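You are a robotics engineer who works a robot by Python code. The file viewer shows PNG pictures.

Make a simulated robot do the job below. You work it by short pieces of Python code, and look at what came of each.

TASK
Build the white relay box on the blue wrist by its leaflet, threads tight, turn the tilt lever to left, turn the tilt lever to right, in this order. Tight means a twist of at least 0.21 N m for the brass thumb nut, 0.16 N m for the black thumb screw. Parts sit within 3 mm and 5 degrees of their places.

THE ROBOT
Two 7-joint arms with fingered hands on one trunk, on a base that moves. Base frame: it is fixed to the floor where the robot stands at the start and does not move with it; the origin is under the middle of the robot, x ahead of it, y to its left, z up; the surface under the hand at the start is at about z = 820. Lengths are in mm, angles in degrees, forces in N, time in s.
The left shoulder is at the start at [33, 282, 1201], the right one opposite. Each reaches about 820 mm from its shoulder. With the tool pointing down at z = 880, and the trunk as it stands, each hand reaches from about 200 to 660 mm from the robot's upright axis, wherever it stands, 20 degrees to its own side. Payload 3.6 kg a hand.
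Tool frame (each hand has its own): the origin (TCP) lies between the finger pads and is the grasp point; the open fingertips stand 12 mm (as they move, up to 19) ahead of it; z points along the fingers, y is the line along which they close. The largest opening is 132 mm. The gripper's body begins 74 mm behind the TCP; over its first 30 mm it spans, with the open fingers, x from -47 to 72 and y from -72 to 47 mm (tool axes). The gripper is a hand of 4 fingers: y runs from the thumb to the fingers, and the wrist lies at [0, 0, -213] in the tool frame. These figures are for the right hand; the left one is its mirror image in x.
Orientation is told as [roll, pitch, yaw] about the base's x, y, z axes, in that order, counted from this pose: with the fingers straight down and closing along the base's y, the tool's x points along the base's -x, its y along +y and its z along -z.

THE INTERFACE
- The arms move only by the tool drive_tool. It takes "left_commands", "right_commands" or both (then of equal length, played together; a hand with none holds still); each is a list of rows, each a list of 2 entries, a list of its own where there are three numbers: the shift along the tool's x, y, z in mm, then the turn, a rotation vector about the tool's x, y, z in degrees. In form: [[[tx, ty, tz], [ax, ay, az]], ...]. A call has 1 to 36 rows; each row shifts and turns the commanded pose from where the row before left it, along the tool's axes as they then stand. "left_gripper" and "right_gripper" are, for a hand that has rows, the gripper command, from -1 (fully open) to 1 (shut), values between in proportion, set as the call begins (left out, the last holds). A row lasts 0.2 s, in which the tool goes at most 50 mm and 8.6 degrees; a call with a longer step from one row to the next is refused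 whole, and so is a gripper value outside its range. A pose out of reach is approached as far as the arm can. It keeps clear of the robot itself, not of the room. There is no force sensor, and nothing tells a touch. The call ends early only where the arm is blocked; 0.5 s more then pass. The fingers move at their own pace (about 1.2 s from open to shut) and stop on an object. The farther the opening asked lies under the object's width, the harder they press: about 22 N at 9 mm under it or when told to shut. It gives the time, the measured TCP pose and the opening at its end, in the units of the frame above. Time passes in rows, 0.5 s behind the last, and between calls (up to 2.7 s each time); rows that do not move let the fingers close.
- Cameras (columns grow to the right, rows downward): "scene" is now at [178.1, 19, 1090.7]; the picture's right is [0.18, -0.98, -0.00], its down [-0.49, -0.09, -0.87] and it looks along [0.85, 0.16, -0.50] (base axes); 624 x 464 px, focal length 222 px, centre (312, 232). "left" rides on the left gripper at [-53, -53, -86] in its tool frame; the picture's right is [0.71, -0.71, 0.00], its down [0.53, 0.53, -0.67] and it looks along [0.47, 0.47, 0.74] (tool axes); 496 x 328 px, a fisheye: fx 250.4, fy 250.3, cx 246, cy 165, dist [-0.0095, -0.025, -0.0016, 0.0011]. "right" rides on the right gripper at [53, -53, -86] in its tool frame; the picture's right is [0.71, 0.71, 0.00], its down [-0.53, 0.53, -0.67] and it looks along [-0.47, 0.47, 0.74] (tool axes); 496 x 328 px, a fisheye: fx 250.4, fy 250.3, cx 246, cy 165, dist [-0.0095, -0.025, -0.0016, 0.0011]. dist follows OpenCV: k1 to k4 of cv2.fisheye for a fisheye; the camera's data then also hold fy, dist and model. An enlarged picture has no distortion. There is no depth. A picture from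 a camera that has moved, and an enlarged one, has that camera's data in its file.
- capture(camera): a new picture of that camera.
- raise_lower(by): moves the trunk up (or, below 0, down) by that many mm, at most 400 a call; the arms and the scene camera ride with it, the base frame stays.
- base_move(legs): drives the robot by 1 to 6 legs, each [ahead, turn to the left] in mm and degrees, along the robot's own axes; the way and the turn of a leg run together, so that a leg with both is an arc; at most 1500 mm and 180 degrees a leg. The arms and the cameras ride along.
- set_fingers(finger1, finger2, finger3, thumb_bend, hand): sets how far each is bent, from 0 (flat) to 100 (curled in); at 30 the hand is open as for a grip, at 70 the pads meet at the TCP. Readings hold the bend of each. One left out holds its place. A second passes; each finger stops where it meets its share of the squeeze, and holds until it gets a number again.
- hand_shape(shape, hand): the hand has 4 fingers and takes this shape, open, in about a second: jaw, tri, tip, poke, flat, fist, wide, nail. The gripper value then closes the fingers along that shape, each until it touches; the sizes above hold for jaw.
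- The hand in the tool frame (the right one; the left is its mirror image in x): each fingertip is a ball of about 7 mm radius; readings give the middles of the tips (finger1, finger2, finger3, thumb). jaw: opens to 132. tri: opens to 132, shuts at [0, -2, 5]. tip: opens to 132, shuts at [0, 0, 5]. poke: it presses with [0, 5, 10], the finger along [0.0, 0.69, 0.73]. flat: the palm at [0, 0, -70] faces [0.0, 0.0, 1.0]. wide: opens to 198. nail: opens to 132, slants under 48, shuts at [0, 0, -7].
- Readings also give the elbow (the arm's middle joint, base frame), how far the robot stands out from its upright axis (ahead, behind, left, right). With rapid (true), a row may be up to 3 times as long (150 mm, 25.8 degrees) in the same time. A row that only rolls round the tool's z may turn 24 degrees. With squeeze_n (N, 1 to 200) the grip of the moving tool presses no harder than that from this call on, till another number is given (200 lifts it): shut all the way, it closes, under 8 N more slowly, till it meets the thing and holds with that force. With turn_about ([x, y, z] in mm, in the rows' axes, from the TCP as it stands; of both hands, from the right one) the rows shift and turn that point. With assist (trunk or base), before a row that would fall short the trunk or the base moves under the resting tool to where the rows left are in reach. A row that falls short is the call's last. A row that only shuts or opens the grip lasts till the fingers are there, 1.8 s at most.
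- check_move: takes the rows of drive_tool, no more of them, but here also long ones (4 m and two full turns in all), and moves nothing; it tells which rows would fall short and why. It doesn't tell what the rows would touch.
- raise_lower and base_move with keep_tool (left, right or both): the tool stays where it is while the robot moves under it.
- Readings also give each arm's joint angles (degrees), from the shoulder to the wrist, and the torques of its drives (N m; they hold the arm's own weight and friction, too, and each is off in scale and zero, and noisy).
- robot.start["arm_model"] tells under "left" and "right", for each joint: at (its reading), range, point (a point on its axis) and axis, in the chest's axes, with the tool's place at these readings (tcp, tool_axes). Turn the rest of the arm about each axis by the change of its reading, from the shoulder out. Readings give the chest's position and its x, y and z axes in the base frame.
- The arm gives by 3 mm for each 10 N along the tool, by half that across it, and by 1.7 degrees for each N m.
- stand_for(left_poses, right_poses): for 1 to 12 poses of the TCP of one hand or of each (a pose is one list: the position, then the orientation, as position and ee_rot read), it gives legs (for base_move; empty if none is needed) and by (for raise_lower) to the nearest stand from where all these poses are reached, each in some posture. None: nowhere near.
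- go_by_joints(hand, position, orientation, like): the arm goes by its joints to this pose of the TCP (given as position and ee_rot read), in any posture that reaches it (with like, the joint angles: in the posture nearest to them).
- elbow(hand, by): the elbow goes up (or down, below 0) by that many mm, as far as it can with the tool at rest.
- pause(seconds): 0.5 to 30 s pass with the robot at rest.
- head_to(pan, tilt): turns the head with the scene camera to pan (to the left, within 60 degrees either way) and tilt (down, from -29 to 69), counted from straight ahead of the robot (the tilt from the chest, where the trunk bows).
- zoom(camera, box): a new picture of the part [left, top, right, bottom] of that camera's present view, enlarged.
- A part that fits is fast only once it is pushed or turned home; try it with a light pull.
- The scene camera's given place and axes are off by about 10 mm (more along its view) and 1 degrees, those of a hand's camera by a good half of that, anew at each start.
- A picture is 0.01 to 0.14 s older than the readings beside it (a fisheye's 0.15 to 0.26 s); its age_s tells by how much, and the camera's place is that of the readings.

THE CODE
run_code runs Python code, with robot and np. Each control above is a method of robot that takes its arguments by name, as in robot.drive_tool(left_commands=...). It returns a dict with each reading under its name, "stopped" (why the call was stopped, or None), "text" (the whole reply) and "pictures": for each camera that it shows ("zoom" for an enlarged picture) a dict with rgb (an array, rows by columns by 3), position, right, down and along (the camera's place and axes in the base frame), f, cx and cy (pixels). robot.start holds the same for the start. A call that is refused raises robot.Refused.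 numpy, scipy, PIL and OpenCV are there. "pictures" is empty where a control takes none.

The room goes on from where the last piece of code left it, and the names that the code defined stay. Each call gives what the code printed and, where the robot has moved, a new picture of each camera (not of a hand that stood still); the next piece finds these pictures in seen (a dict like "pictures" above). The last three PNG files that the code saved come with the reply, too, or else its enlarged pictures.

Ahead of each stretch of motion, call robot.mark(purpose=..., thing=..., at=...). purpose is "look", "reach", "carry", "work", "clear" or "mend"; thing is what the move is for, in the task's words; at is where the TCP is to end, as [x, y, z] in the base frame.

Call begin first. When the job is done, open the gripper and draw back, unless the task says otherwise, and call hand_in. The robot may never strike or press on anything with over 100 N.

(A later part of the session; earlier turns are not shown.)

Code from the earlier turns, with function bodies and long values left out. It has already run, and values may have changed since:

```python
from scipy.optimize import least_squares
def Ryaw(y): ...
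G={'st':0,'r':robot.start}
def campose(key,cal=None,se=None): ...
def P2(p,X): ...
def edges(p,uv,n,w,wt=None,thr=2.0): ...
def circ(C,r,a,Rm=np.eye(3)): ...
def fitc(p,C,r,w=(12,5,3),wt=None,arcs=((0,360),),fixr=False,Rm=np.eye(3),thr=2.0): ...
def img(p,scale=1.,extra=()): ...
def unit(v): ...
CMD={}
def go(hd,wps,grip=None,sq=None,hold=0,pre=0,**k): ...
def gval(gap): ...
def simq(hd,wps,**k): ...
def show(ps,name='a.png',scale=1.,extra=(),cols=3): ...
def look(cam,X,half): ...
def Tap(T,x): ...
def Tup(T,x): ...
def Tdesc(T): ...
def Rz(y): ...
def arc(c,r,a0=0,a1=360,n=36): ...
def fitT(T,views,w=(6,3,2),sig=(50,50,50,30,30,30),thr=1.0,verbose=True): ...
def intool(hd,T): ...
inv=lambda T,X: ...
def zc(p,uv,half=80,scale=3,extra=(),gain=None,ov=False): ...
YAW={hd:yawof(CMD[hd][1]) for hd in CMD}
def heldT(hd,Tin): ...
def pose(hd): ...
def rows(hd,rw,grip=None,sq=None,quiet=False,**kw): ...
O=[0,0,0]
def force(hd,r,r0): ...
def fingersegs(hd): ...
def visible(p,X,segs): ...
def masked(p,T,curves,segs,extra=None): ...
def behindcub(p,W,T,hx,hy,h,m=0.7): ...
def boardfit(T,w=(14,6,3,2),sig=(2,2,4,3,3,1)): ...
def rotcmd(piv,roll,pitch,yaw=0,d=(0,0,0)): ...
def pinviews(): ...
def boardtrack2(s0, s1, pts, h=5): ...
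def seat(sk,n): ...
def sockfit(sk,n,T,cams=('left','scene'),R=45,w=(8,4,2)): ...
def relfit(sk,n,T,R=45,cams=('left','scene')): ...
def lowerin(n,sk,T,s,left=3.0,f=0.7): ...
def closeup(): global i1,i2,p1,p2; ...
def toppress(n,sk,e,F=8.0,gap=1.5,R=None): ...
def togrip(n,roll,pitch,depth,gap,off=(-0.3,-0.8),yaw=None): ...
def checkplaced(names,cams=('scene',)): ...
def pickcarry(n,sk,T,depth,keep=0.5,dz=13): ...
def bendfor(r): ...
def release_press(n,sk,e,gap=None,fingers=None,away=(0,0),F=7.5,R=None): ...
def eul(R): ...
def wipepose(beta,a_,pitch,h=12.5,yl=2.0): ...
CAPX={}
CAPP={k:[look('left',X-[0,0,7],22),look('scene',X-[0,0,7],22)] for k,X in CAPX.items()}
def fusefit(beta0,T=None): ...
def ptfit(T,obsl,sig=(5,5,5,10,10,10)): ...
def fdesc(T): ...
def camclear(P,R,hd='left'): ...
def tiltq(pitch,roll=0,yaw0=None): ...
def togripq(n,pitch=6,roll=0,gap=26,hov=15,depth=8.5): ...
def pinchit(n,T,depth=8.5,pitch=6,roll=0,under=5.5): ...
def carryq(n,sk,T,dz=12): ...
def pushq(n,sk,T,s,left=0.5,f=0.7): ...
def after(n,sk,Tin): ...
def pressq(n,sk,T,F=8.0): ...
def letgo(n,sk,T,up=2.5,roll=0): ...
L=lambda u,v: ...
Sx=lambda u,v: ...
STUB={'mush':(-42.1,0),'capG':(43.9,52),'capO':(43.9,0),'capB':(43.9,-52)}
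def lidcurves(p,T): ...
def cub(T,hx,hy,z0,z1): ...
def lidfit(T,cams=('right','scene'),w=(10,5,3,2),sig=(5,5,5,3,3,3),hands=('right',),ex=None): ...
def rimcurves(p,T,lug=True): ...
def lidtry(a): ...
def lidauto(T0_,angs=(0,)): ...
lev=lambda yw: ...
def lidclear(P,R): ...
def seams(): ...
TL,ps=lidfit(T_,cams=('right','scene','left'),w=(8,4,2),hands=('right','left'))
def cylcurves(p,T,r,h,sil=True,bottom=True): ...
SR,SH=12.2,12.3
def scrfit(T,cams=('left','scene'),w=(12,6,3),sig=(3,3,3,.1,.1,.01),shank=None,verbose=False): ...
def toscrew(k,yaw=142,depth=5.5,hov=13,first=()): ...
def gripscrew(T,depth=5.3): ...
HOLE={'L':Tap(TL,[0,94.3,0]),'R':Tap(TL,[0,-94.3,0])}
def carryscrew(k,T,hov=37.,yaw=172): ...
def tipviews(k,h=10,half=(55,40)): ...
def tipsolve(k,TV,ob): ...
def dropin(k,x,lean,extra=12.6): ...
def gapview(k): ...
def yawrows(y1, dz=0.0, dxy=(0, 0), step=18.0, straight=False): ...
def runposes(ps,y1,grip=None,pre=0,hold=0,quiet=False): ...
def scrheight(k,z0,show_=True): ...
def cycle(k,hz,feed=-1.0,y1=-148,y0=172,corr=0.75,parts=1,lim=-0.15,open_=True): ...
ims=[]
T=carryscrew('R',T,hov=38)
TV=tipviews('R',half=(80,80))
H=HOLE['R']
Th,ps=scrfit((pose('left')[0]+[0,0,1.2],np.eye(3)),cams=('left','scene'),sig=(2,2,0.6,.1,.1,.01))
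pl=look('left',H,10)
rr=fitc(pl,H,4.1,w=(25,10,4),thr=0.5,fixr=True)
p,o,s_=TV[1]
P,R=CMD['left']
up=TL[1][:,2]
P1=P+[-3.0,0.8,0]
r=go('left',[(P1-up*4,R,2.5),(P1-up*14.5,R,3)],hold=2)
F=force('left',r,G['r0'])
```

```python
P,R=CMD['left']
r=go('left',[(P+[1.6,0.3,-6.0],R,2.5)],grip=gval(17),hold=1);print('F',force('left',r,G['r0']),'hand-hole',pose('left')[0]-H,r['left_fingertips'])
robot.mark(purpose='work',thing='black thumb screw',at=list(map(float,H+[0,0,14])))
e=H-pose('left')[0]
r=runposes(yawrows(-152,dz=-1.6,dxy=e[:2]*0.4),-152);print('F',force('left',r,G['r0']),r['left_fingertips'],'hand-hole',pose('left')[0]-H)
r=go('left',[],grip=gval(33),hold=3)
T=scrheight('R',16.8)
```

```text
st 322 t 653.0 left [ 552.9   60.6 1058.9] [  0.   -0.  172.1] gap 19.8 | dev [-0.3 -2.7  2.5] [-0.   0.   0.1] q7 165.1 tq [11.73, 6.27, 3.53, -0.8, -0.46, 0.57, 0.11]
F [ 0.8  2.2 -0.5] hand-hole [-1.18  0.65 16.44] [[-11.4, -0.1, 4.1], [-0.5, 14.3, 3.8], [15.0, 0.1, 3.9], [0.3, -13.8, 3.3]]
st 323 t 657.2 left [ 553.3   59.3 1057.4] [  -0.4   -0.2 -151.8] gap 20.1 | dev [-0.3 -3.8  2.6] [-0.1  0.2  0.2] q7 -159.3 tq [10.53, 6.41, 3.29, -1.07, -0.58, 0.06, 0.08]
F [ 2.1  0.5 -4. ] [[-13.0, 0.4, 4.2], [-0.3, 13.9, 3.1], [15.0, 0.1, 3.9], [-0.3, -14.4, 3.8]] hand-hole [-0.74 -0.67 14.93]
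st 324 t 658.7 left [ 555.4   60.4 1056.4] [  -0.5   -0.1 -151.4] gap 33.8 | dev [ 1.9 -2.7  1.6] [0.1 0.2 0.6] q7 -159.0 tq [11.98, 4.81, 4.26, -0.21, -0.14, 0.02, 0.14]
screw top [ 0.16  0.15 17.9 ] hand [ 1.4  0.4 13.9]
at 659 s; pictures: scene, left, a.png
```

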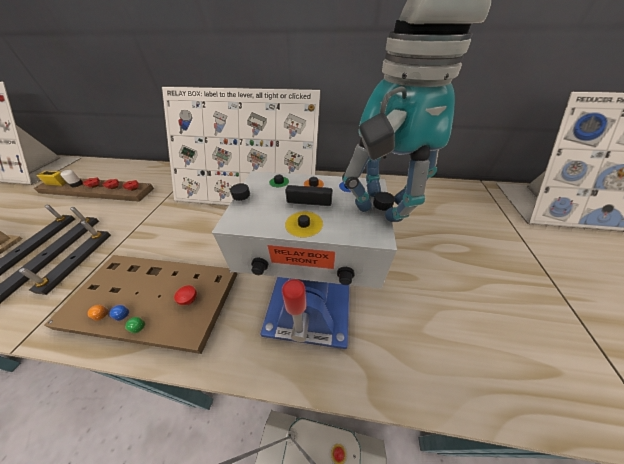

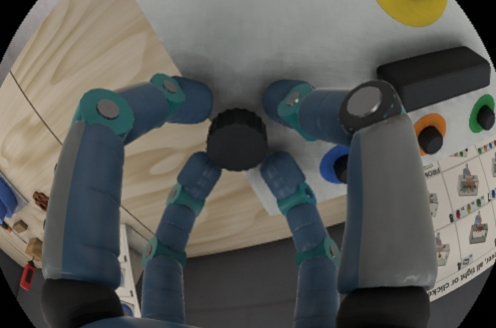

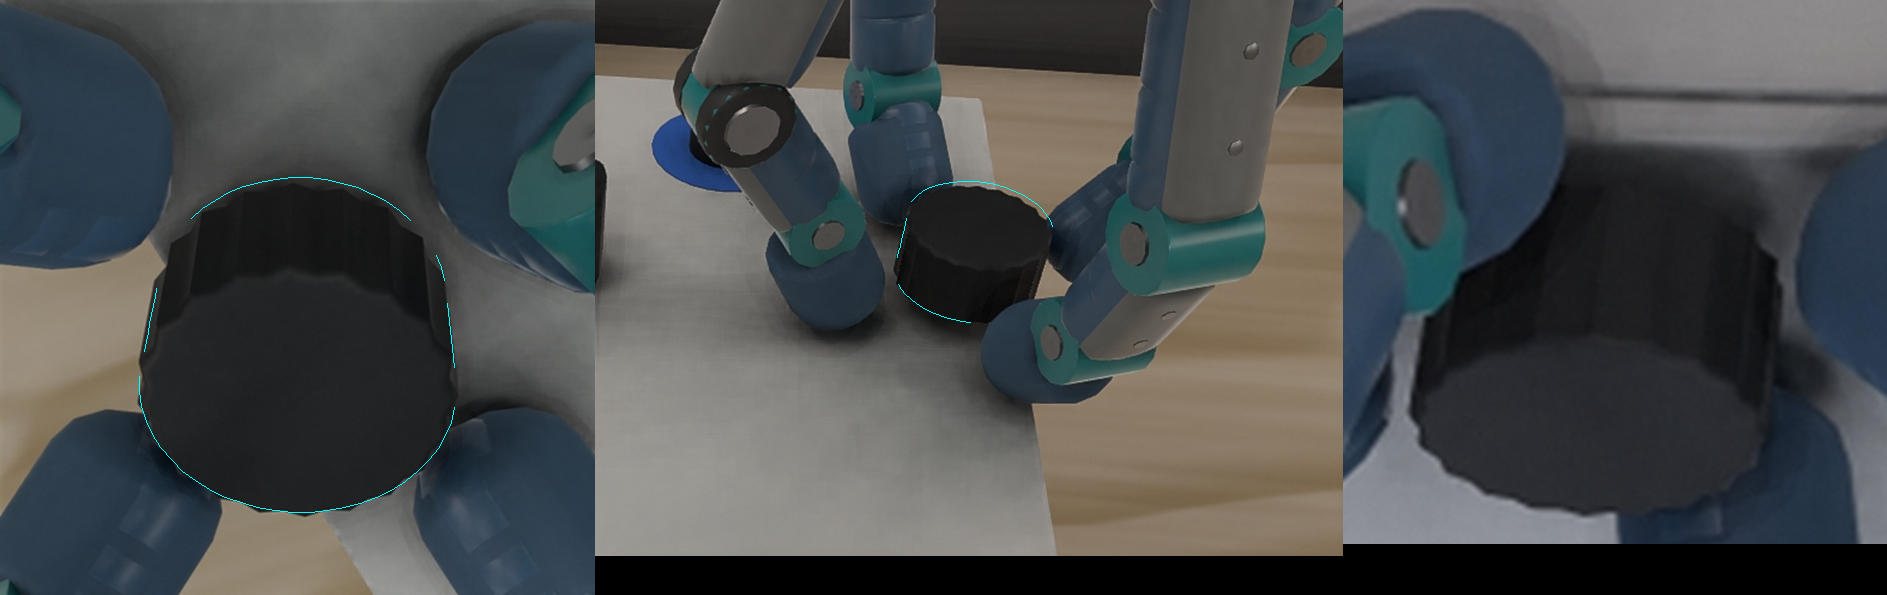

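```python
def rtop(k):
    # height of the head from the resting right camera: far rim of its top
    T0=(HOLE[k]+TL[1][:,2]*G.get('zr',17.),TL[1]);p=look('right',T0[0],20)
    T=fitT(T0,[(p,masked(p,T0,cylcurves(p,T0,SR,SH)[:1],fingersegs('left')))],w=(10,5,3),sig=(1,.01,3,.01,.01,.01),thr=0.3,verbose=False);z=inv((HOLE[k],TL[1]),T[0])[2];G['zr']=z;return round(z,2)
print('right cam',rtop('R'))
z=17.6
for i in range(2):
    tq=cycle('R',15.0 if i==0 else 14.6,feed=-1.2 if i==0 else -0.4,y1=-154,y0=174,corr=0.6)
    T=scrheight('R',z-0.75,show_=(i==1));z=inv((HOLE['R'],TL[1]),T[0])[2];print('right cam',rtop('R'))
    if tq<-0.1: break
```

```text
right cam 17.65
before grip [-0.3  0.8 -0.1]
yaw -154 meas -153.7 tq7 0.07 F [ 1.4 -1.  -2.2] hand [-0.2  0.4 12.7] [[-16.5, 0.0, 4.3], [-0.1, 15.5, 3.8], [14.0, 0.0, 4.0], [1.0, -15.0, 4.6]]
st 328 t 669.3 left [ 554.4   60.2 1054.7] [  -0.4   -0.1 -153.3] gap 33.8 | dev [ 1.7 -2.7 -0. ] [0.  0.1 0.7] q7 -160.7 tq [12.05, 5.31, 4.08, -0.19, -0.12, 0.03, 0.11]
screw top [ 0.68 -0.32 15.69] hand [ 0.4  0.2 12.2]
right cam 17.12
before grip [ 0.1 -0.4  1.4]
yaw -154 meas -153.7 tq7 0.13 F [ 0.8 -0.8  0.5] hand [-0.  -0.  15.5] [[-15.7, -0.4, 5.6], [0.3, 15.7, 5.9], [15.7, -0.2, 4.2], [0.0, -15.6, 4.7]]
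st 332 t 679.8 left [ 554.    59.7 1058.1] [  -0.4   -0.1 -153.4] gap 32.1 | dev [ 1.5 -3.   1.4] [-0.   0.1  0.6] q7 -160.8 tq [11.74, 5.12, 3.95, -0.28, -0.14, -0.02, 0.15]
screw top [-0.72  0.37 16.15] hand [-0.  -0.3 15.6]
right cam 16.32
at 680 s; pictures: scene, a.png
```

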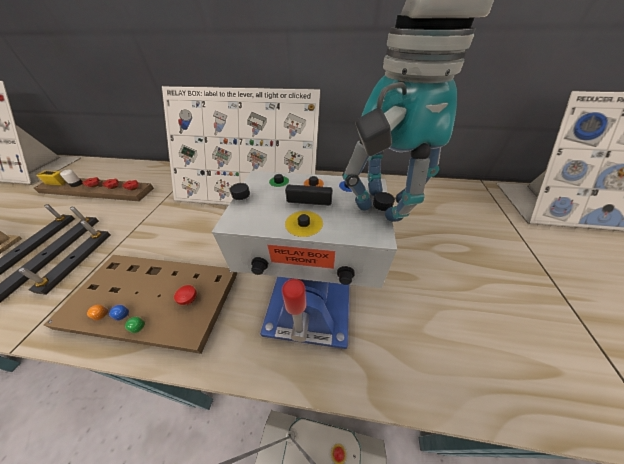

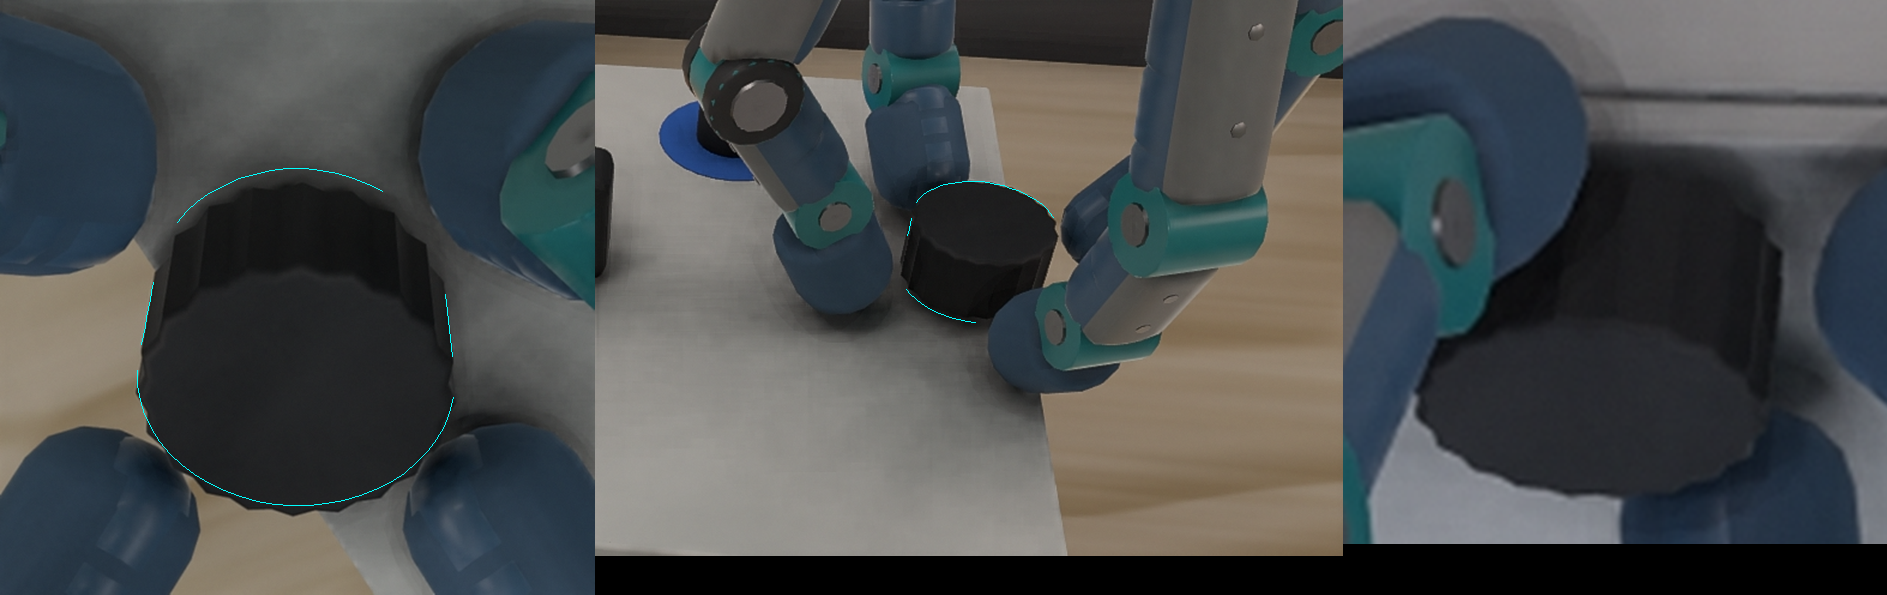

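```python
def regrip(hd): return rows(hd,[(O,O)],grip=1,sq=18,quiet=True)
for i in range(2):
    tq=cycle('R',14.2,feed=-0.3,y1=-154,y0=174,corr=0.6,parts=3,lim=-0.17)
    T=scrheight('R',15.2);print('right cam',rtop('R'))
    if tq<-0.1: break
```

```text
before grip [0.5 0.4 1.4]
yaw 65 meas 65.0 tq7 0.09 F [-0.5  3.   1.4] hand [-0.1  0.4 15.4] [[-16.4, -0.8, 5.4], [-0.9, 17.1, 4.8], [16.0, -0.5, 4.7], [1.1, -15.0, 5.4]]
yaw -45 meas -43.8 tq7 -0.14 F [2.7 0.5 0.4] hand [-0.6  0.4 14.8] [[-16.4, -0.8, 5.4], [-0.5, 15.3, 4.9], [16.0, -0.5, 4.7], [1.1, -15.0, 5.4]]
yaw -154 meas -152.5 tq7 -0.51 F [ 0.9 -4.5 -2.1] hand [ 1.   1.9 15.2] [[-16.6, 0.3, 5.7], [-0.5, 15.3, 4.9], [15.4, -0.5, 4.3], [1.1, -15.0, 5.4]]
st 338 t 692.8 left [ 553.9   60.  1058. ] [  -0.3   -0.  -153.3] gap 34.5 | dev [ 1.4 -2.9  3. ] [-0.1  0.1  0.7] q7 -160.5 tq [11.76, 5.87, 4.07, -0.44, -0.12, -0.02, 0.07]
screw top [ 0.31  0.51 15.03] hand [-0.1 -0.  15.5]
right cam 16.28
at 693 s; pictures: scene, a.png
```

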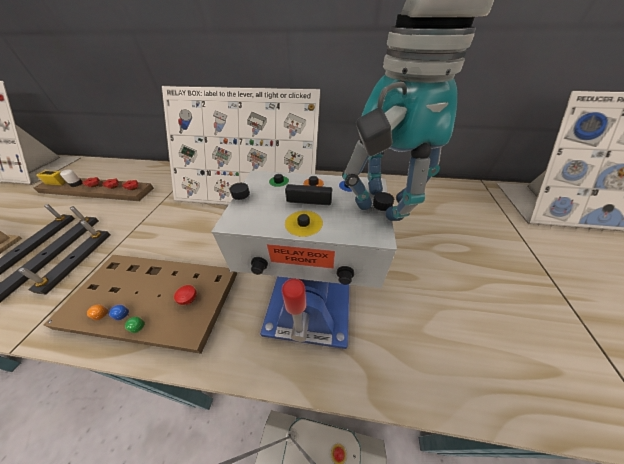

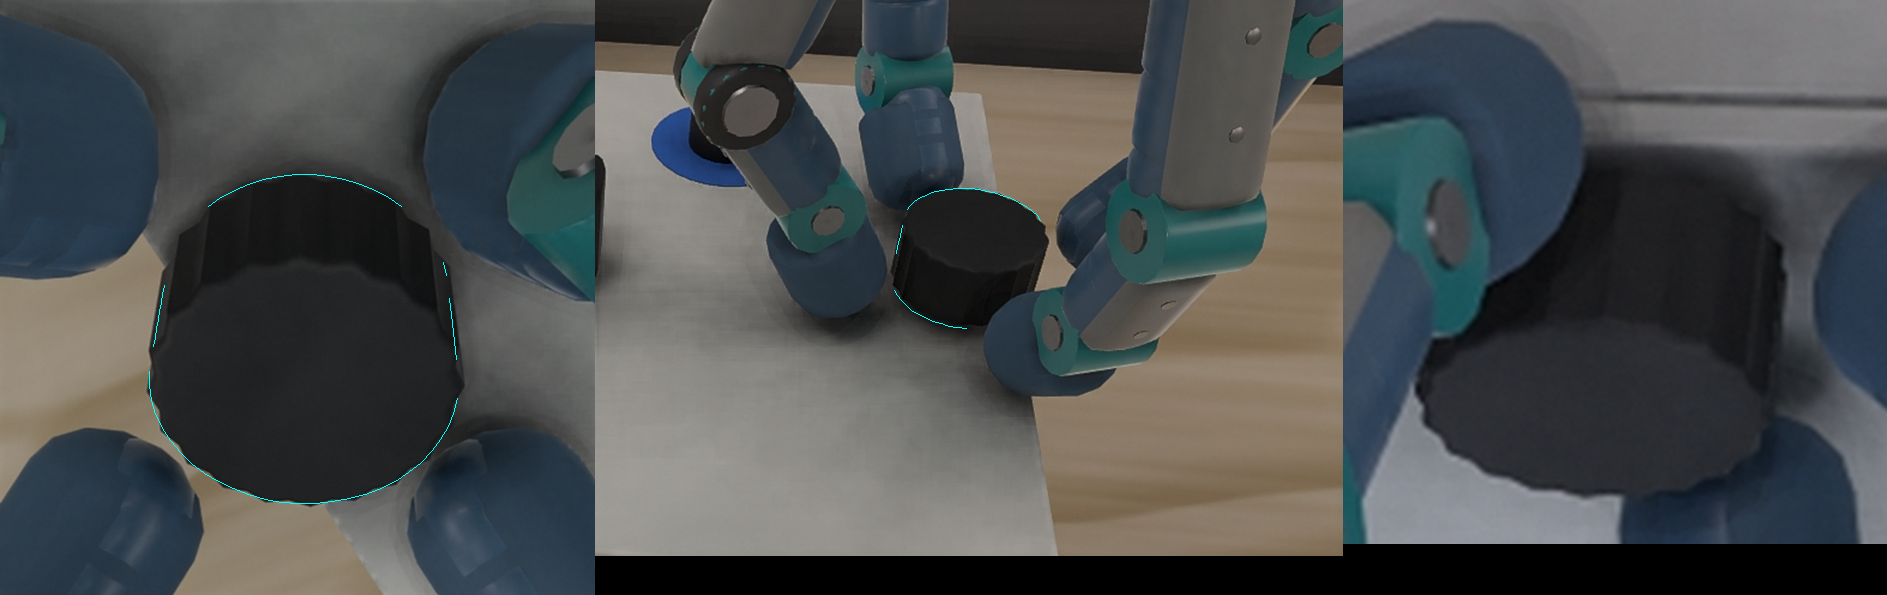

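```python
def prof(T,pr,p):
    out=[]
    for r_,z_ in pr: out.append(circ(Tap(T,[0,0,z_]),r_,np.linspace(0,6.283,60),T[1]))
    return out
ims=[]
for k,pr in (('capG',[(11,0),(11,7),(11,12)]),('mush',[(10.5,0),(17.5,10),(17.5,19),(9,24.5)])):
    T0=(np.array([CAPX[k][0],CAPX[k][1],839.9]),np.eye(3))
    p=CAPP[k][0];ims.append(img(p,1.5,extra=prof(T0,pr,p)))
    p=CAPP[k][1];u=P2(p,T0[0]+[0,0,10]);im=img(p,3.7,extra=prof(T0,pr,p));ims.append(im.crop((int(u[0]*3.7)-372,int(u[1]*3.7)-372,int(u[0]*3.7)+372,int(u[1]*3.7)+372)))
show(ims,'a.png',cols=2)
```

```text
at 693 s; pictures: a.png
```

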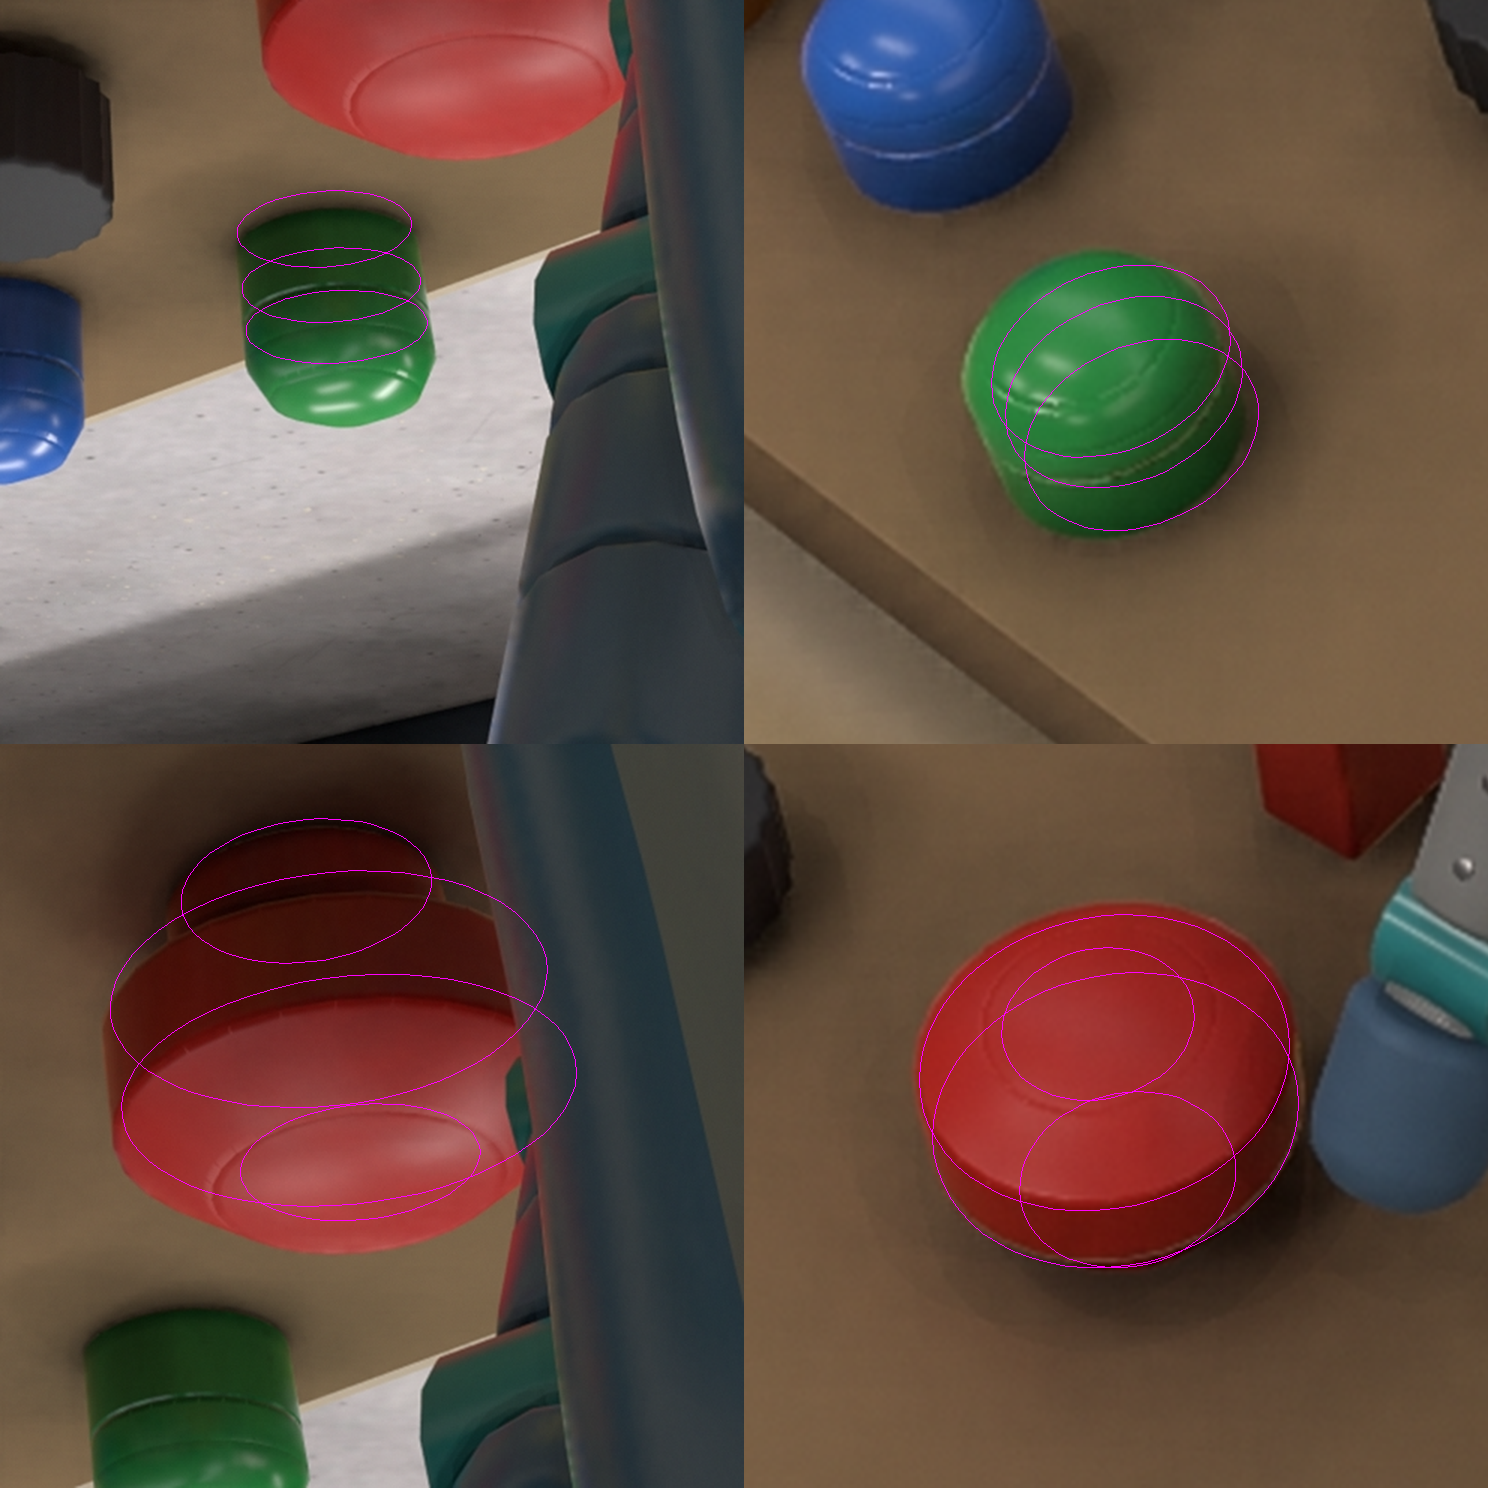

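```python
from scipy.spatial import ConvexHull
def hullpts(p,T,pr,n=70):
    a=np.linspace(0,2*np.pi,48,endpoint=False);X=np.vstack([circ([0,0,z],max(r,.01),a) for r,z in pr]);uv=P2(p,Tap(T,X));v=ConvexHull(uv).vertices;v=np.r_[v,v[0]]
    s=np.r_[0,np.cumsum(np.linalg.norm(np.diff(uv[v],axis=0),axis=1))];q=np.linspace(0,s[-1],n,endpoint=False)
    f=lambda q:np.stack([np.interp(q%s[-1],s,X[v][:,i]) for i in range(3)],1)
    Y=f(q);t=f(q+2)-f(q-2);return Y,t/np.linalg.norm(t,axis=1)[:,None],P2(p,Tap(T,Y))
COL={'capG':(-1,1,-.3),'capB':(-1,-.2,1.2),'capO':(1,-.2,-1),'mush':(1,-.7,-.5)}
def capedges(p,T,pr,k,w,segs=None,ex=None):
    Y,t,uv=hullpts(p,T,pr);d=P2(p,Tap(T,Y+.1*t))-uv;nn=np.stack([d[:,1],-d[:,0]],1);nn/=np.linalg.norm(nn,axis=1)[:,None];nn*=np.sign(((uv.mean(0)-uv)*nn).sum(1))[:,None]
    I=np.asarray(p['rgb']).astype(float);c=(I@np.array(COL[k]))/(I.sum(2)+30)*300;q=dict(p);q['rgb']=np.repeat(c[...,None],3,2);q.pop('_s',None)
    e,ok=edges({'rgb':q['rgb']},uv,nn,w,(1/3,1/3,1/3),1.0)
    if segs is not None: ok&=visible(p,Tap(T,Y),segs)
    if ex is not None: ok&=ex(p,Tap(T,Y))
    return Y[ok],e[ok],nn[ok]
PRS=lambda x:[(x[0],0),(x[0],x[1]),(x[2],x[3]),(x[2]*.55,x[4]-.5),(0,x[4])]
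PRM=lambda x:[(x[0],x[1]),(x[0],x[2]),(11,x[3]),(0,x[3]+1)]
def shapefit(k,views,C,x,PR):
    x=np.array(x,float);x0=x.copy();C=np.array(C,float)
    for w in (16,8,4,3):
        D=[(p,)+capedges(p,(C,np.eye(3)),PR(x),k,w) for p in views]
        def f(z):
            res=[]
            for p,Y,e,nn in D:
                a=np.linspace(0,2*np.pi,64,endpoint=False);uv=P2(p,np.vstack([circ(C+[z[0],z[1],zz],max(r,.01),a) for r,zz in PR(z[2:])]))
                res.append((uv@nn.T).min(0)-(e*nn).sum(1))
            return np.r_[np.concatenate(res),(z[2:]-x0)*0.7]
        s=least_squares(f,np.r_[0,0,x],loss='cauchy',f_scale=max(0.7,w/5),diff_step=None,x_scale=1.0);C=C+[s.x[0],s.x[1],0];x=s.x[2:]
    print(k,C.round(2),x.round(2),'rms',np.median(np.abs(s.fun)).round(2))
    for p in views: p['ov']=[(hullpts(p,(C,np.eye(3)),PR(x))[2],None)]
    return C,x
CAP={};ims=[]
for k in ('capG','capB','capO','mush'):
    views=CAPP[k]+[look('scene',CAPX[k]-[0,0,9],22)]
    C0=np.array([CAPX[k][0]-(1.5 if k!='mush' else 0),CAPX[k][1]+(0.5 if k!='mush' else 0),839.9])
    CAP[k]=shapefit(k,views,C0,[11.3,15.5,8.5,19.5,21] if k!='mush' else [18,11.5,21,24.5],PRS if k!='mush' else PRM)
    for p in views:
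        u=P2(p,C0+[0,0,12]);hf=int(np.abs(p['ov'][0][0]-u).max()*1.25);S_=150/hf;im=img(p,S_);ims.append(im.crop((int(u[0]*S_)-150,int(u[1]*S_)-150,int(u[0]*S_)+150,int(u[1]*S_)+150)))
show(ims,'a.png',cols=6)
```

```text
capG [386.44 426.   839.9 ] [11.3  13.28  7.   20.06 21.  ] rms 0.27
capB [397.25 471.33 839.9 ] [11.37 14.1   6.17 20.53 21.  ] rms 0.26
capO [387.74 509.3  839.9 ] [11.31 13.6   5.73 20.87 21.  ] rms 0.27
mush [453.77 371.63 839.9 ] [18.05 12.48 19.57 26.26] rms 0.5
at 693 s; pictures: a.png
```

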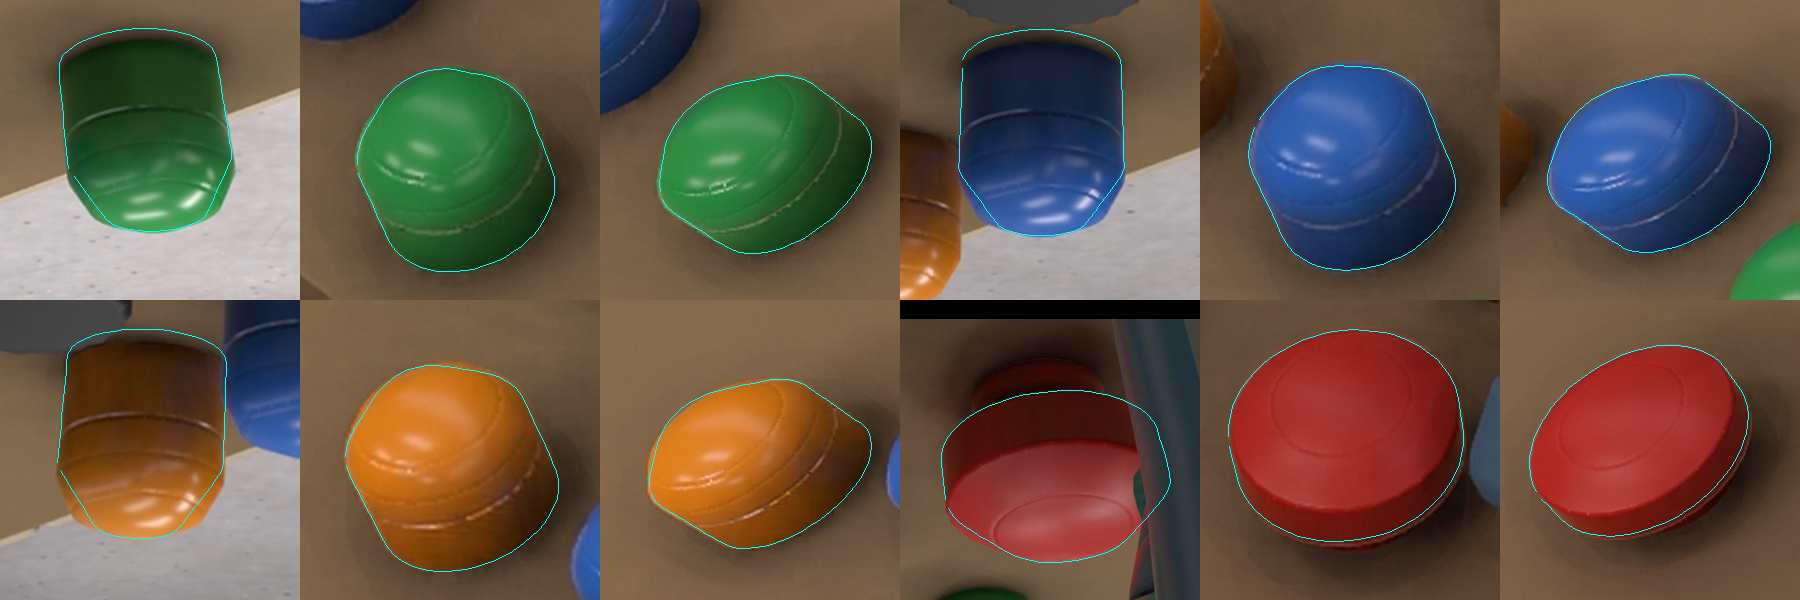

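```python
PROF={k:[(11.3,0),(11.3,14.3),(8.3,19.0),(4,20.3),(0,20.6)] for k in('capG','capB','capO')};PROF['mush']=[(18.05,11.7),(18.05,20.3),(11,25),(0,26)]
CNAME={'capG':'green cap','capB':'blue cap','capO':'orange cap','mush':'red mushroom cap'};GH={k:10.3 for k in PROF};GH['mush']=14.5
def capfit(k,T,cams=('left','scene'),ws=(14,7,4,3),sig=(3,3,1,.1,.1),views=None,ex=None):
    segs=fingersegs('left');pr=PROF[k]
    if views is None:
        views=[]
        for c in cams:
            try: views.append(look(c,Tap(T,[0,0,8]),pr[0][0]+12))
            except ValueError: pass
    T0=T;xt=np.zeros(5)
    for w in ws:
        D=[(p,)+capedges(p,T,pr,k,w,segs+(fingersegs('right') if p['key'][1]=='right' else []),ex) for p in views]
        def f(x):
            Tn=Tup(T0,np.r_[x,0]);r=np.concatenate([((P2(p,Tap(Tn,Y))-e)*nn).sum(1) for p,Y,e,nn in D]);c=max(0.7,w/5)
            return np.r_[np.sign(r)*c*np.sqrt(np.log1p((r/c)**2))/2,x/np.array(sig)]
        xt=least_squares(f,xt).x;T=Tup(T0,np.r_[xt,0])
    for p,Y,e,nn in D:
        u=P2(p,Tap(T,Y));p['ov']=[(np.array([a-b[::-1]*[1,-1]*2,a+b[::-1]*[1,-1]*2]),None) for a,b in zip(u,nn)]
    return T,views
def tocap(k,yaw,first=(),hov=16):
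    C=CAP[k][0];Pg=C+[0,0,GH[k]+5];robot.mark(purpose='reach',thing=CNAME[k],at=list(map(float,Pg)));Pc=Pg-[-2.5,-2.5,2.8]
    wps=list(first)+[(Pc+[0,0,80],yaw),(Pc+[0,0,hov+10],yaw,25),(Pc+[0,0,hov],yaw,12)];print(simq('left',wps,rnd=0.8))
    r=go('left',wps,grip=gval(2*PROF[k][0][0]+11),rnd=0.8,hold=3)
    T,ps=capfit(k,(C,np.eye(3)),sig=(3,3,.5,.1,.1));print('cap',T[0],'hand',pose('left')[0]);return T,ps
P,R=CMD['left'];robot.mark(purpose='clear',thing='black thumb screw',at=list(map(float,P+[0,0,40])))
r=go('left',[(P+[0,0,22],YAW['left'],10)],ease=False)
k='capG'
T,ps=tocap(k,32,first=[([P[0]-5,P[1]+25,1098],-138),([520,270,1100],-75),([450,385,1040],-15)])
TL,pl_=lidfit(TL,cams=('scene',),w=(8,4,2),sig=(2,2,.3,.3,.05,.1),hands=('left',));print(Tdesc(TL))
show(ps,'a.png',scale=1.3)
```

```text
st 339 t 693.8 left [ 552.9   60.2 1079.7] [  -0.3   -0.  -153.3] gap 34.5 | dev [ 0.4 -2.7  2.7] [0.3 0.2 0.7] q7 -160.1 tq [12.05, 5.16, 4.56, -0.65, -0.09, 0.08, 0.06]
(array([  44.,   70.,  -98.,  117., -134.,   50.,   13.]), np.float64(0.2))
st 340 t 700.0 left [384.9 423.4 870.6] [ 0.2  0.1 32.5] gap 34.5 | dev [-4.  -5.1  2.2] [0.1 0.2 0.5] q7 15.0 tq [6.93, 9.42, 2.64, 2.4, -0.15, -0.04, 0.1]
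cap [386.09 425.36 840.37] hand [384.9  423.4  870.63]
fit [ 542.28  154.49 1043.38   -0.05    0.11    6.75] sd [0.21 0.09 0.15 0.09 0.04 0.07] inl [1.0, 0.0, 0.8, 1.0, 1.0, 1.0, 1.0, 1.0, 1.0, 1.0, 0.0, 0.8, 1.0, 1.0, 1.0, 1.0, 1.0, 1.0]
[ 542.28  154.49 1043.38   -0.05    0.11    6.75]
at 700 s; pictures: scene, left, a.png
```

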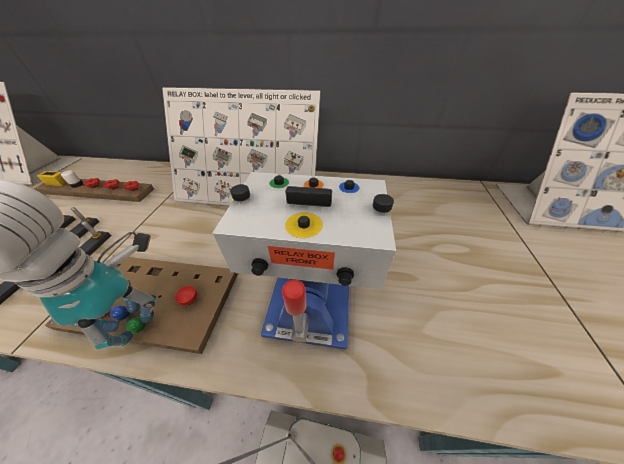

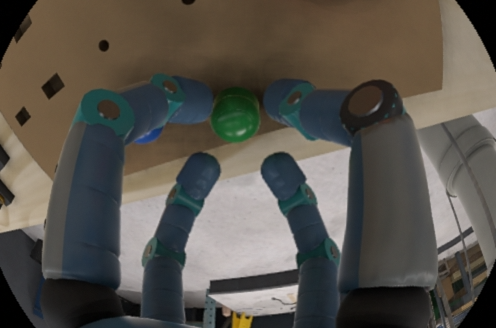

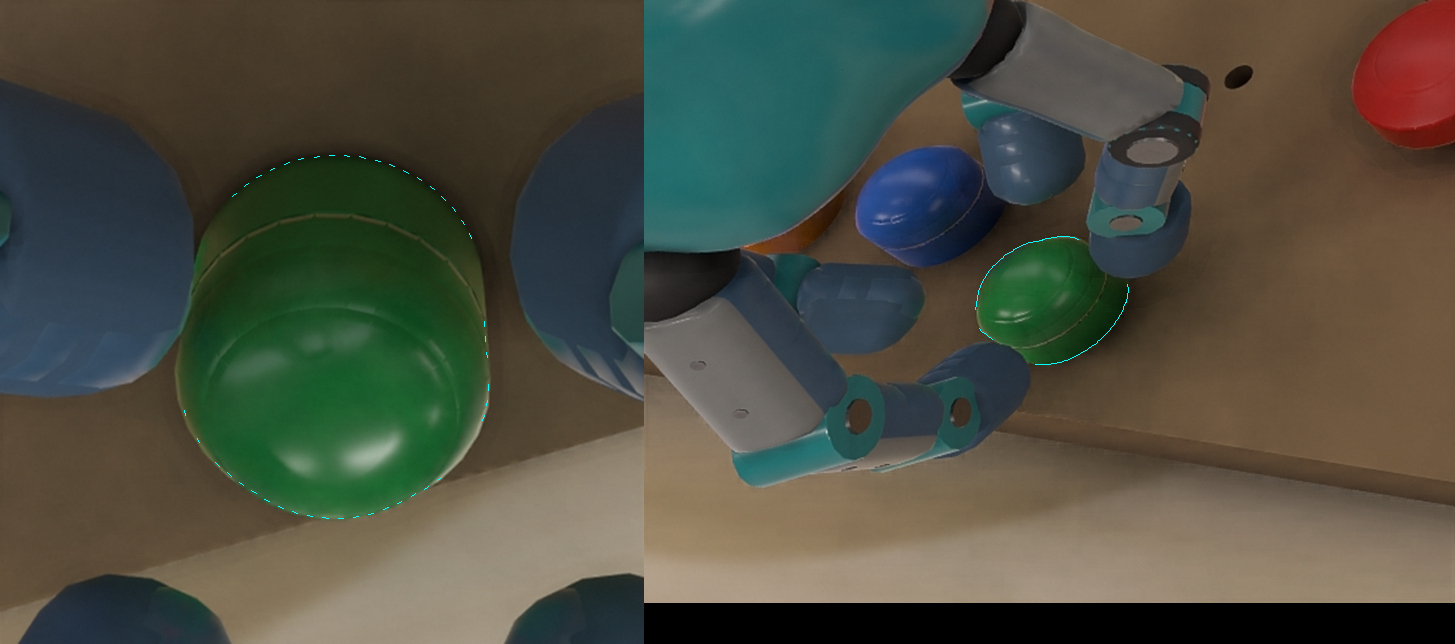

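```python
def gripcap(k,T,sq=16):
    P,R=CMD['left'];tg=np.array([T[0][0],T[0][1],840.2+GH[k]+5]);c=tg-pose('left')[0];c[:2]*=0.85
    r=go('left',[(P+[c[0],c[1],c[2]*0.4],R,4),(P+c,R,5)],hold=1,ease=False);print('miss',pose('left')[0]-tg)
    r=go('left',[],grip=gval(2*PROF[k][0][0]-8),sq=sq,hold=4);print(r['left_fingertips'],r['left_finger_gap'])
    T,ps=capfit(k,T,sig=(3,3,.7,1.5,1.5));print('cap',Tdesc(T),'in tool',intool('left',T)[0]);return T,ps
def stubpos(k): return Tap(TL,[*STUB[k],0])
def carrycap(k,T,yaw,hov=13.):
    Tin=intool('left',T);S=stubpos(k);robot.mark(purpose='carry',thing=CNAME[k],at=list(map(float,S+[0,0,GH[k]+5])))
    P,R=CMD['left'];Ph=S+[0,0,hov]-Ryaw(yaw)@Tin[0]-[0.0,-2.3,2.8];y0=YAW['left']
    wps=[(P+[0,0,14],y0,8),(P+[3,-3,60],y0,25),([(P[0]+Ph[0])/2,365,1055],yaw),([Ph[0],300,1106],yaw),([Ph[0],Ph[1]+8,1106],yaw),(Ph,yaw,12)]
    print(simq('left',wps,rnd=0.8))
    r=go('left',wps,rnd=0.8,hold=3);G['r0']=r;print(r['left_fingertips']);return heldT('left',Tin),Tin
def caprel(k,T,cams=('left','scene','right')):
    S=stubpos(k);rd=22.9 if k=='mush' else 14.9;segs=fingersegs('left');pr=PROF[k];A=[];b=[];pv=[]
    cs=[(Tap(T,[0,0,z0]),Tap(T,[0,0,z1]),r_) for z0,z1,r_ in ([(7,13,13)] if k!='mush' else [(6,10,13),(15,17,19.5)])]
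    for k2 in CAPON: cs.append((stubpos(k2)+[0,0,5],stubpos(k2)+[0,0,13],13))
    cs.append((S+[0,0,2],S+[0,0,5],8.5))
    def ex(p,W): return ~behindcub(p,W,(Tap(TL,[0,0,21]),TL[1]),7.5,30,21,m=0.3)
    for c in cams:
        try: p=look(c,S+[0,0,11],rd+11)
        except ValueError: continue
        sg=segs+(fingersegs('right') if c=='right' else []);T0=(S,TL[1])
        m=masked(p,T0,[arc([0,0,0],rd,n=72)],sg+cs,ex)
        if sum(len(x[0]) for x in m)<14: print(c,'disc hidden');continue
        Td=fitT(T0,[(p,m)],w=(24 if c=='left' else 14,8,4,2),sig=(4,4,.01,.01,.01,.01),thr=0.6,verbose=False);ov=p['ov']
        Tc,_=capfit(k,(T[0]+(Td[0]-S)*(c!='left'),T[1]),views=[p],sig=(3,3,.01,.01,.01),ex=lambda p,W:ex(p,W)&visible(p,W,cs[(1 if k!='mush' else 2):-1]) if CAPON else ex(p,W));p['ov']=p['ov']+ov;pv.append(p)
        d=Tc[0]-Td[0];v=Tap(T,[0,0,10])-campose(p['key'])[1];v=v/v[2];print(c,'disc shift',(Td[0]-S).round(1),'rel',d.round(2),'per mm up',v[:2].round(2))
        u=unit(v[:2]);wv=1/max(1,np.hypot(*v[:2]))*(0.5 if c=='right' else 1);un=np.array([-u[1],u[0]])
        A+=[[*un,0],[*(u*wv),-wv*(u@v[:2])]];b+=[un@d[:2],wv*(u@d[:2])]
    A.append([0,0,0.5]);b.append(0);s=np.linalg.lstsq(np.array(A),np.array(b),rcond=None)[0];s[2]+=T[0][2]-S[2];print('cap-stub',s.round(2));return s,pv
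CAPON=[]
T,ps=gripcap(k,T)
T,Tin=carrycap(k,T,52)
s,pv=caprel(k,T)
show(pv,'a.png',scale=1.15)
```

```text
st 341 t 701.2 left [387.6 425.4 854.6] [ 0.2  0.1 32.4] gap 34.5 | dev [-2.4 -4.7  1.3] [0.1 0.2 0.4] q7 14.2 tq [6.68, 8.79, 2.77, 1.99, -0.11, -0.1, 0.12]
miss [ 1.46  0.08 -0.91]
st 342 t 702.8 left [387.3 425.2 854.4] [ 0.2  0.1 32.4] gap 22.3 | dev [-2.7 -4.9  1.1] [0.1 0.2 0.4] q7 14.3 tq [6.51, 8.63, 2.54, 2.28, -0.15, -0.06, 0.12]
[[-15.2, -0.2, 4.7], [-0.5, 16.7, 3.0], [15.4, 0.0, 4.1], [0.3, -15.3, 3.5]] 22.3
cap [387.07 425.86 841.05  -0.01  -0.53   0.  ] in tool [-0.21  0.59 13.33]
(array([ 78.,  41., -83.,  99., -96.,  77.,  33.]), np.float64(0.2))
st 343 t 707.5 left [ 579.8  212.  1067.7] [ 0.2 -0.  52.4] gap 21.3 | dev [-0.3 -1.   0.9] [0.1 0.1 0.4] q7 34.0 tq [11.71, 5.65, 4.5, 0.05, -0.17, -0.04, 0.11]
[[-15.2, -0.2, 4.7], [-0.5, 16.7, 3.0], [15.4, 0.0, 4.1], [0.3, -15.3, 3.5]]
left disc shift [-0.5  0.2  0. ] rel [ 1.11  1.35 11.14] per mm up [0.76 0.04]
scene disc shift [0.3 0.2 0. ] rel [-1.2   1.11 11.14] per mm up [-1.7 -0.8]
right disc shift [0.7 1.9 0. ] rel [ 0.13  0.01 11.14] per mm up [-0.16 -2.84]
cap-stub [ 0.31  1.55 10.39]
at 707 s; pictures: scene, left, a.png
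```

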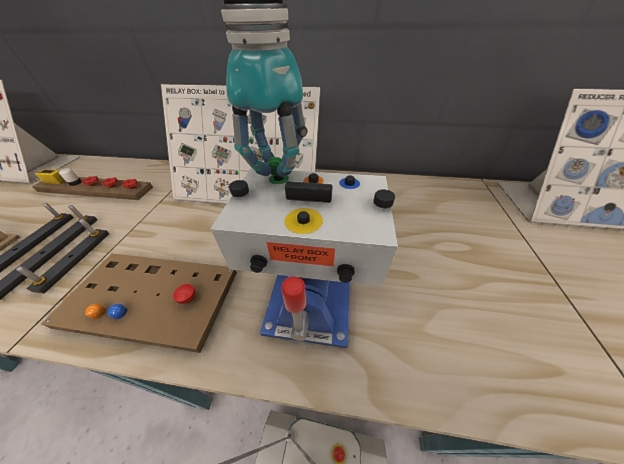

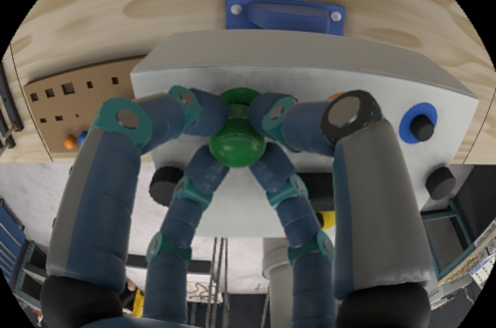

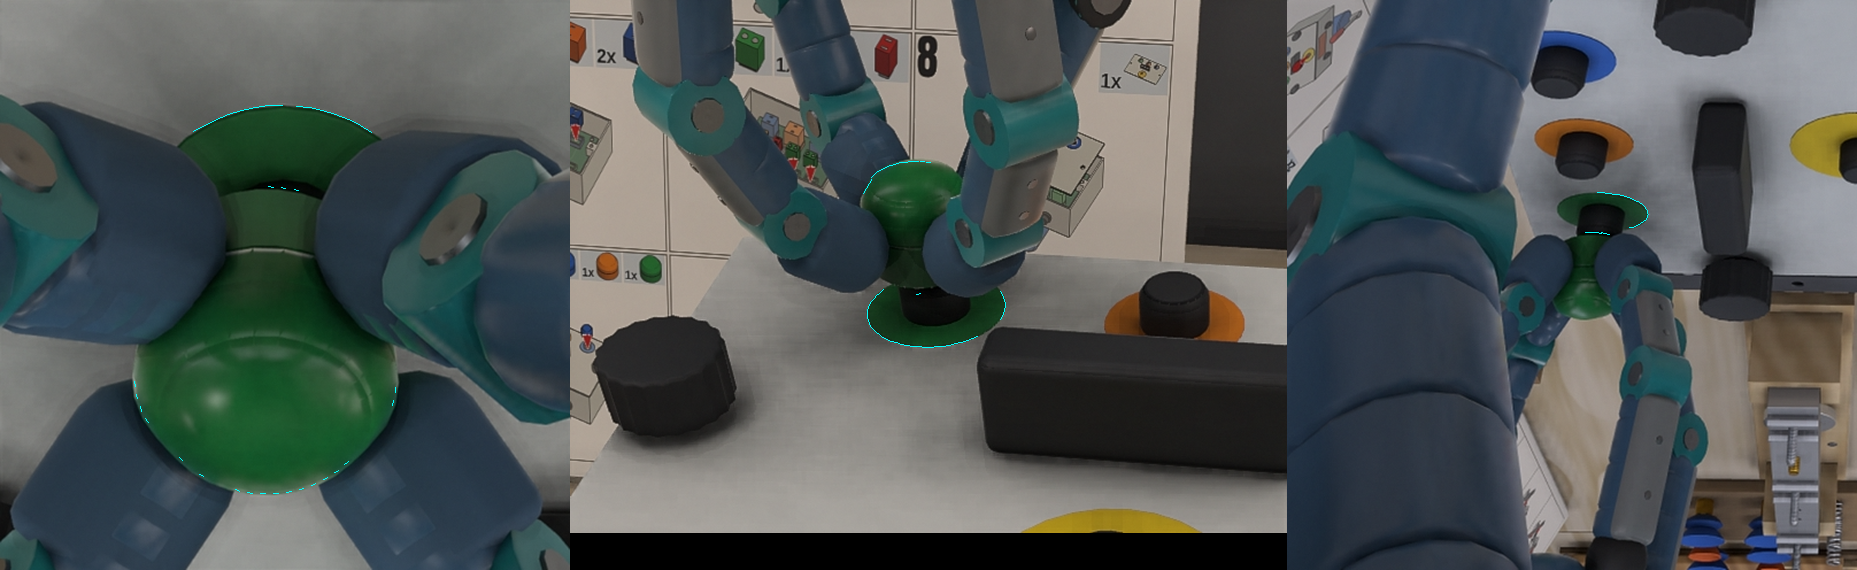

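```python
def pushcap(k,s,over=4.0,f=0.85):
    P,R=CMD['left'];Tin=intool('left',(stubpos(k)+s,TL[1]));P1=P-[s[0]*f,s[1]*f,0]
    r=go('left',[(P1-[0,0,max(0.5,s[2]-10)],R,1.5),(P1-[0,0,s[2]+over],R,2.5)],hold=3);print('F',force('left',r,G['r0']),r['left_fingertips'],'hand',(pose('left')[0]-stubpos(k)).round(1))
    T=heldT('left',Tin);s2,pv=caprel(k,T);return s2,pv
s,pv=pushcap(k,s)
show(pv,'a.png',scale=1.15)
```

```text
st 344 t 710.2 left [ 580.1  210.6 1055.3] [ 0.1 -0.  52.4] gap 21.7 | dev [ 0.2 -1.1  2.9] [0.1 0.  0.4] q7 34.0 tq [11.12, 5.35, 3.73, -0.96, -0.69, -0.53, 0.07]
F [ 3.3 -1.3 -4.5] [[-15.2, -0.2, 4.7], [-0.5, 16.7, 3.0], [14.0, -0.3, 2.3], [-1.1, -14.0, 4.4]] hand [ 0.3 -0.6 12. ]
left disc hidden
scene disc hidden
right disc hidden
cap-stub [-0.    0.   -2.07]
Traceback (most recent call last):
  File "code286", line 7, in <module>
    show(pv,'a.png',scale=1.15)
    ~~~~^^^^^^^^^^^^^^^^^^^^^^^
  File "code24", line 3, in show
    ims=[p if isinstance(p,Image.Image) else img(p,scale,extra) for p in ps];cols=min(cols,len(ims));rows=[ims[i:i+cols] for i in range(0,len(ims),cols)]
                                                                                                                                  ~~~~~^^^^^^^^^^^^^^^^^
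ValueError: range() arg 3 must not be zero
at 710 s; pictures: scene, left, 2065_zoom.png, 2067_zoom.png, 2069_zoom.png
```

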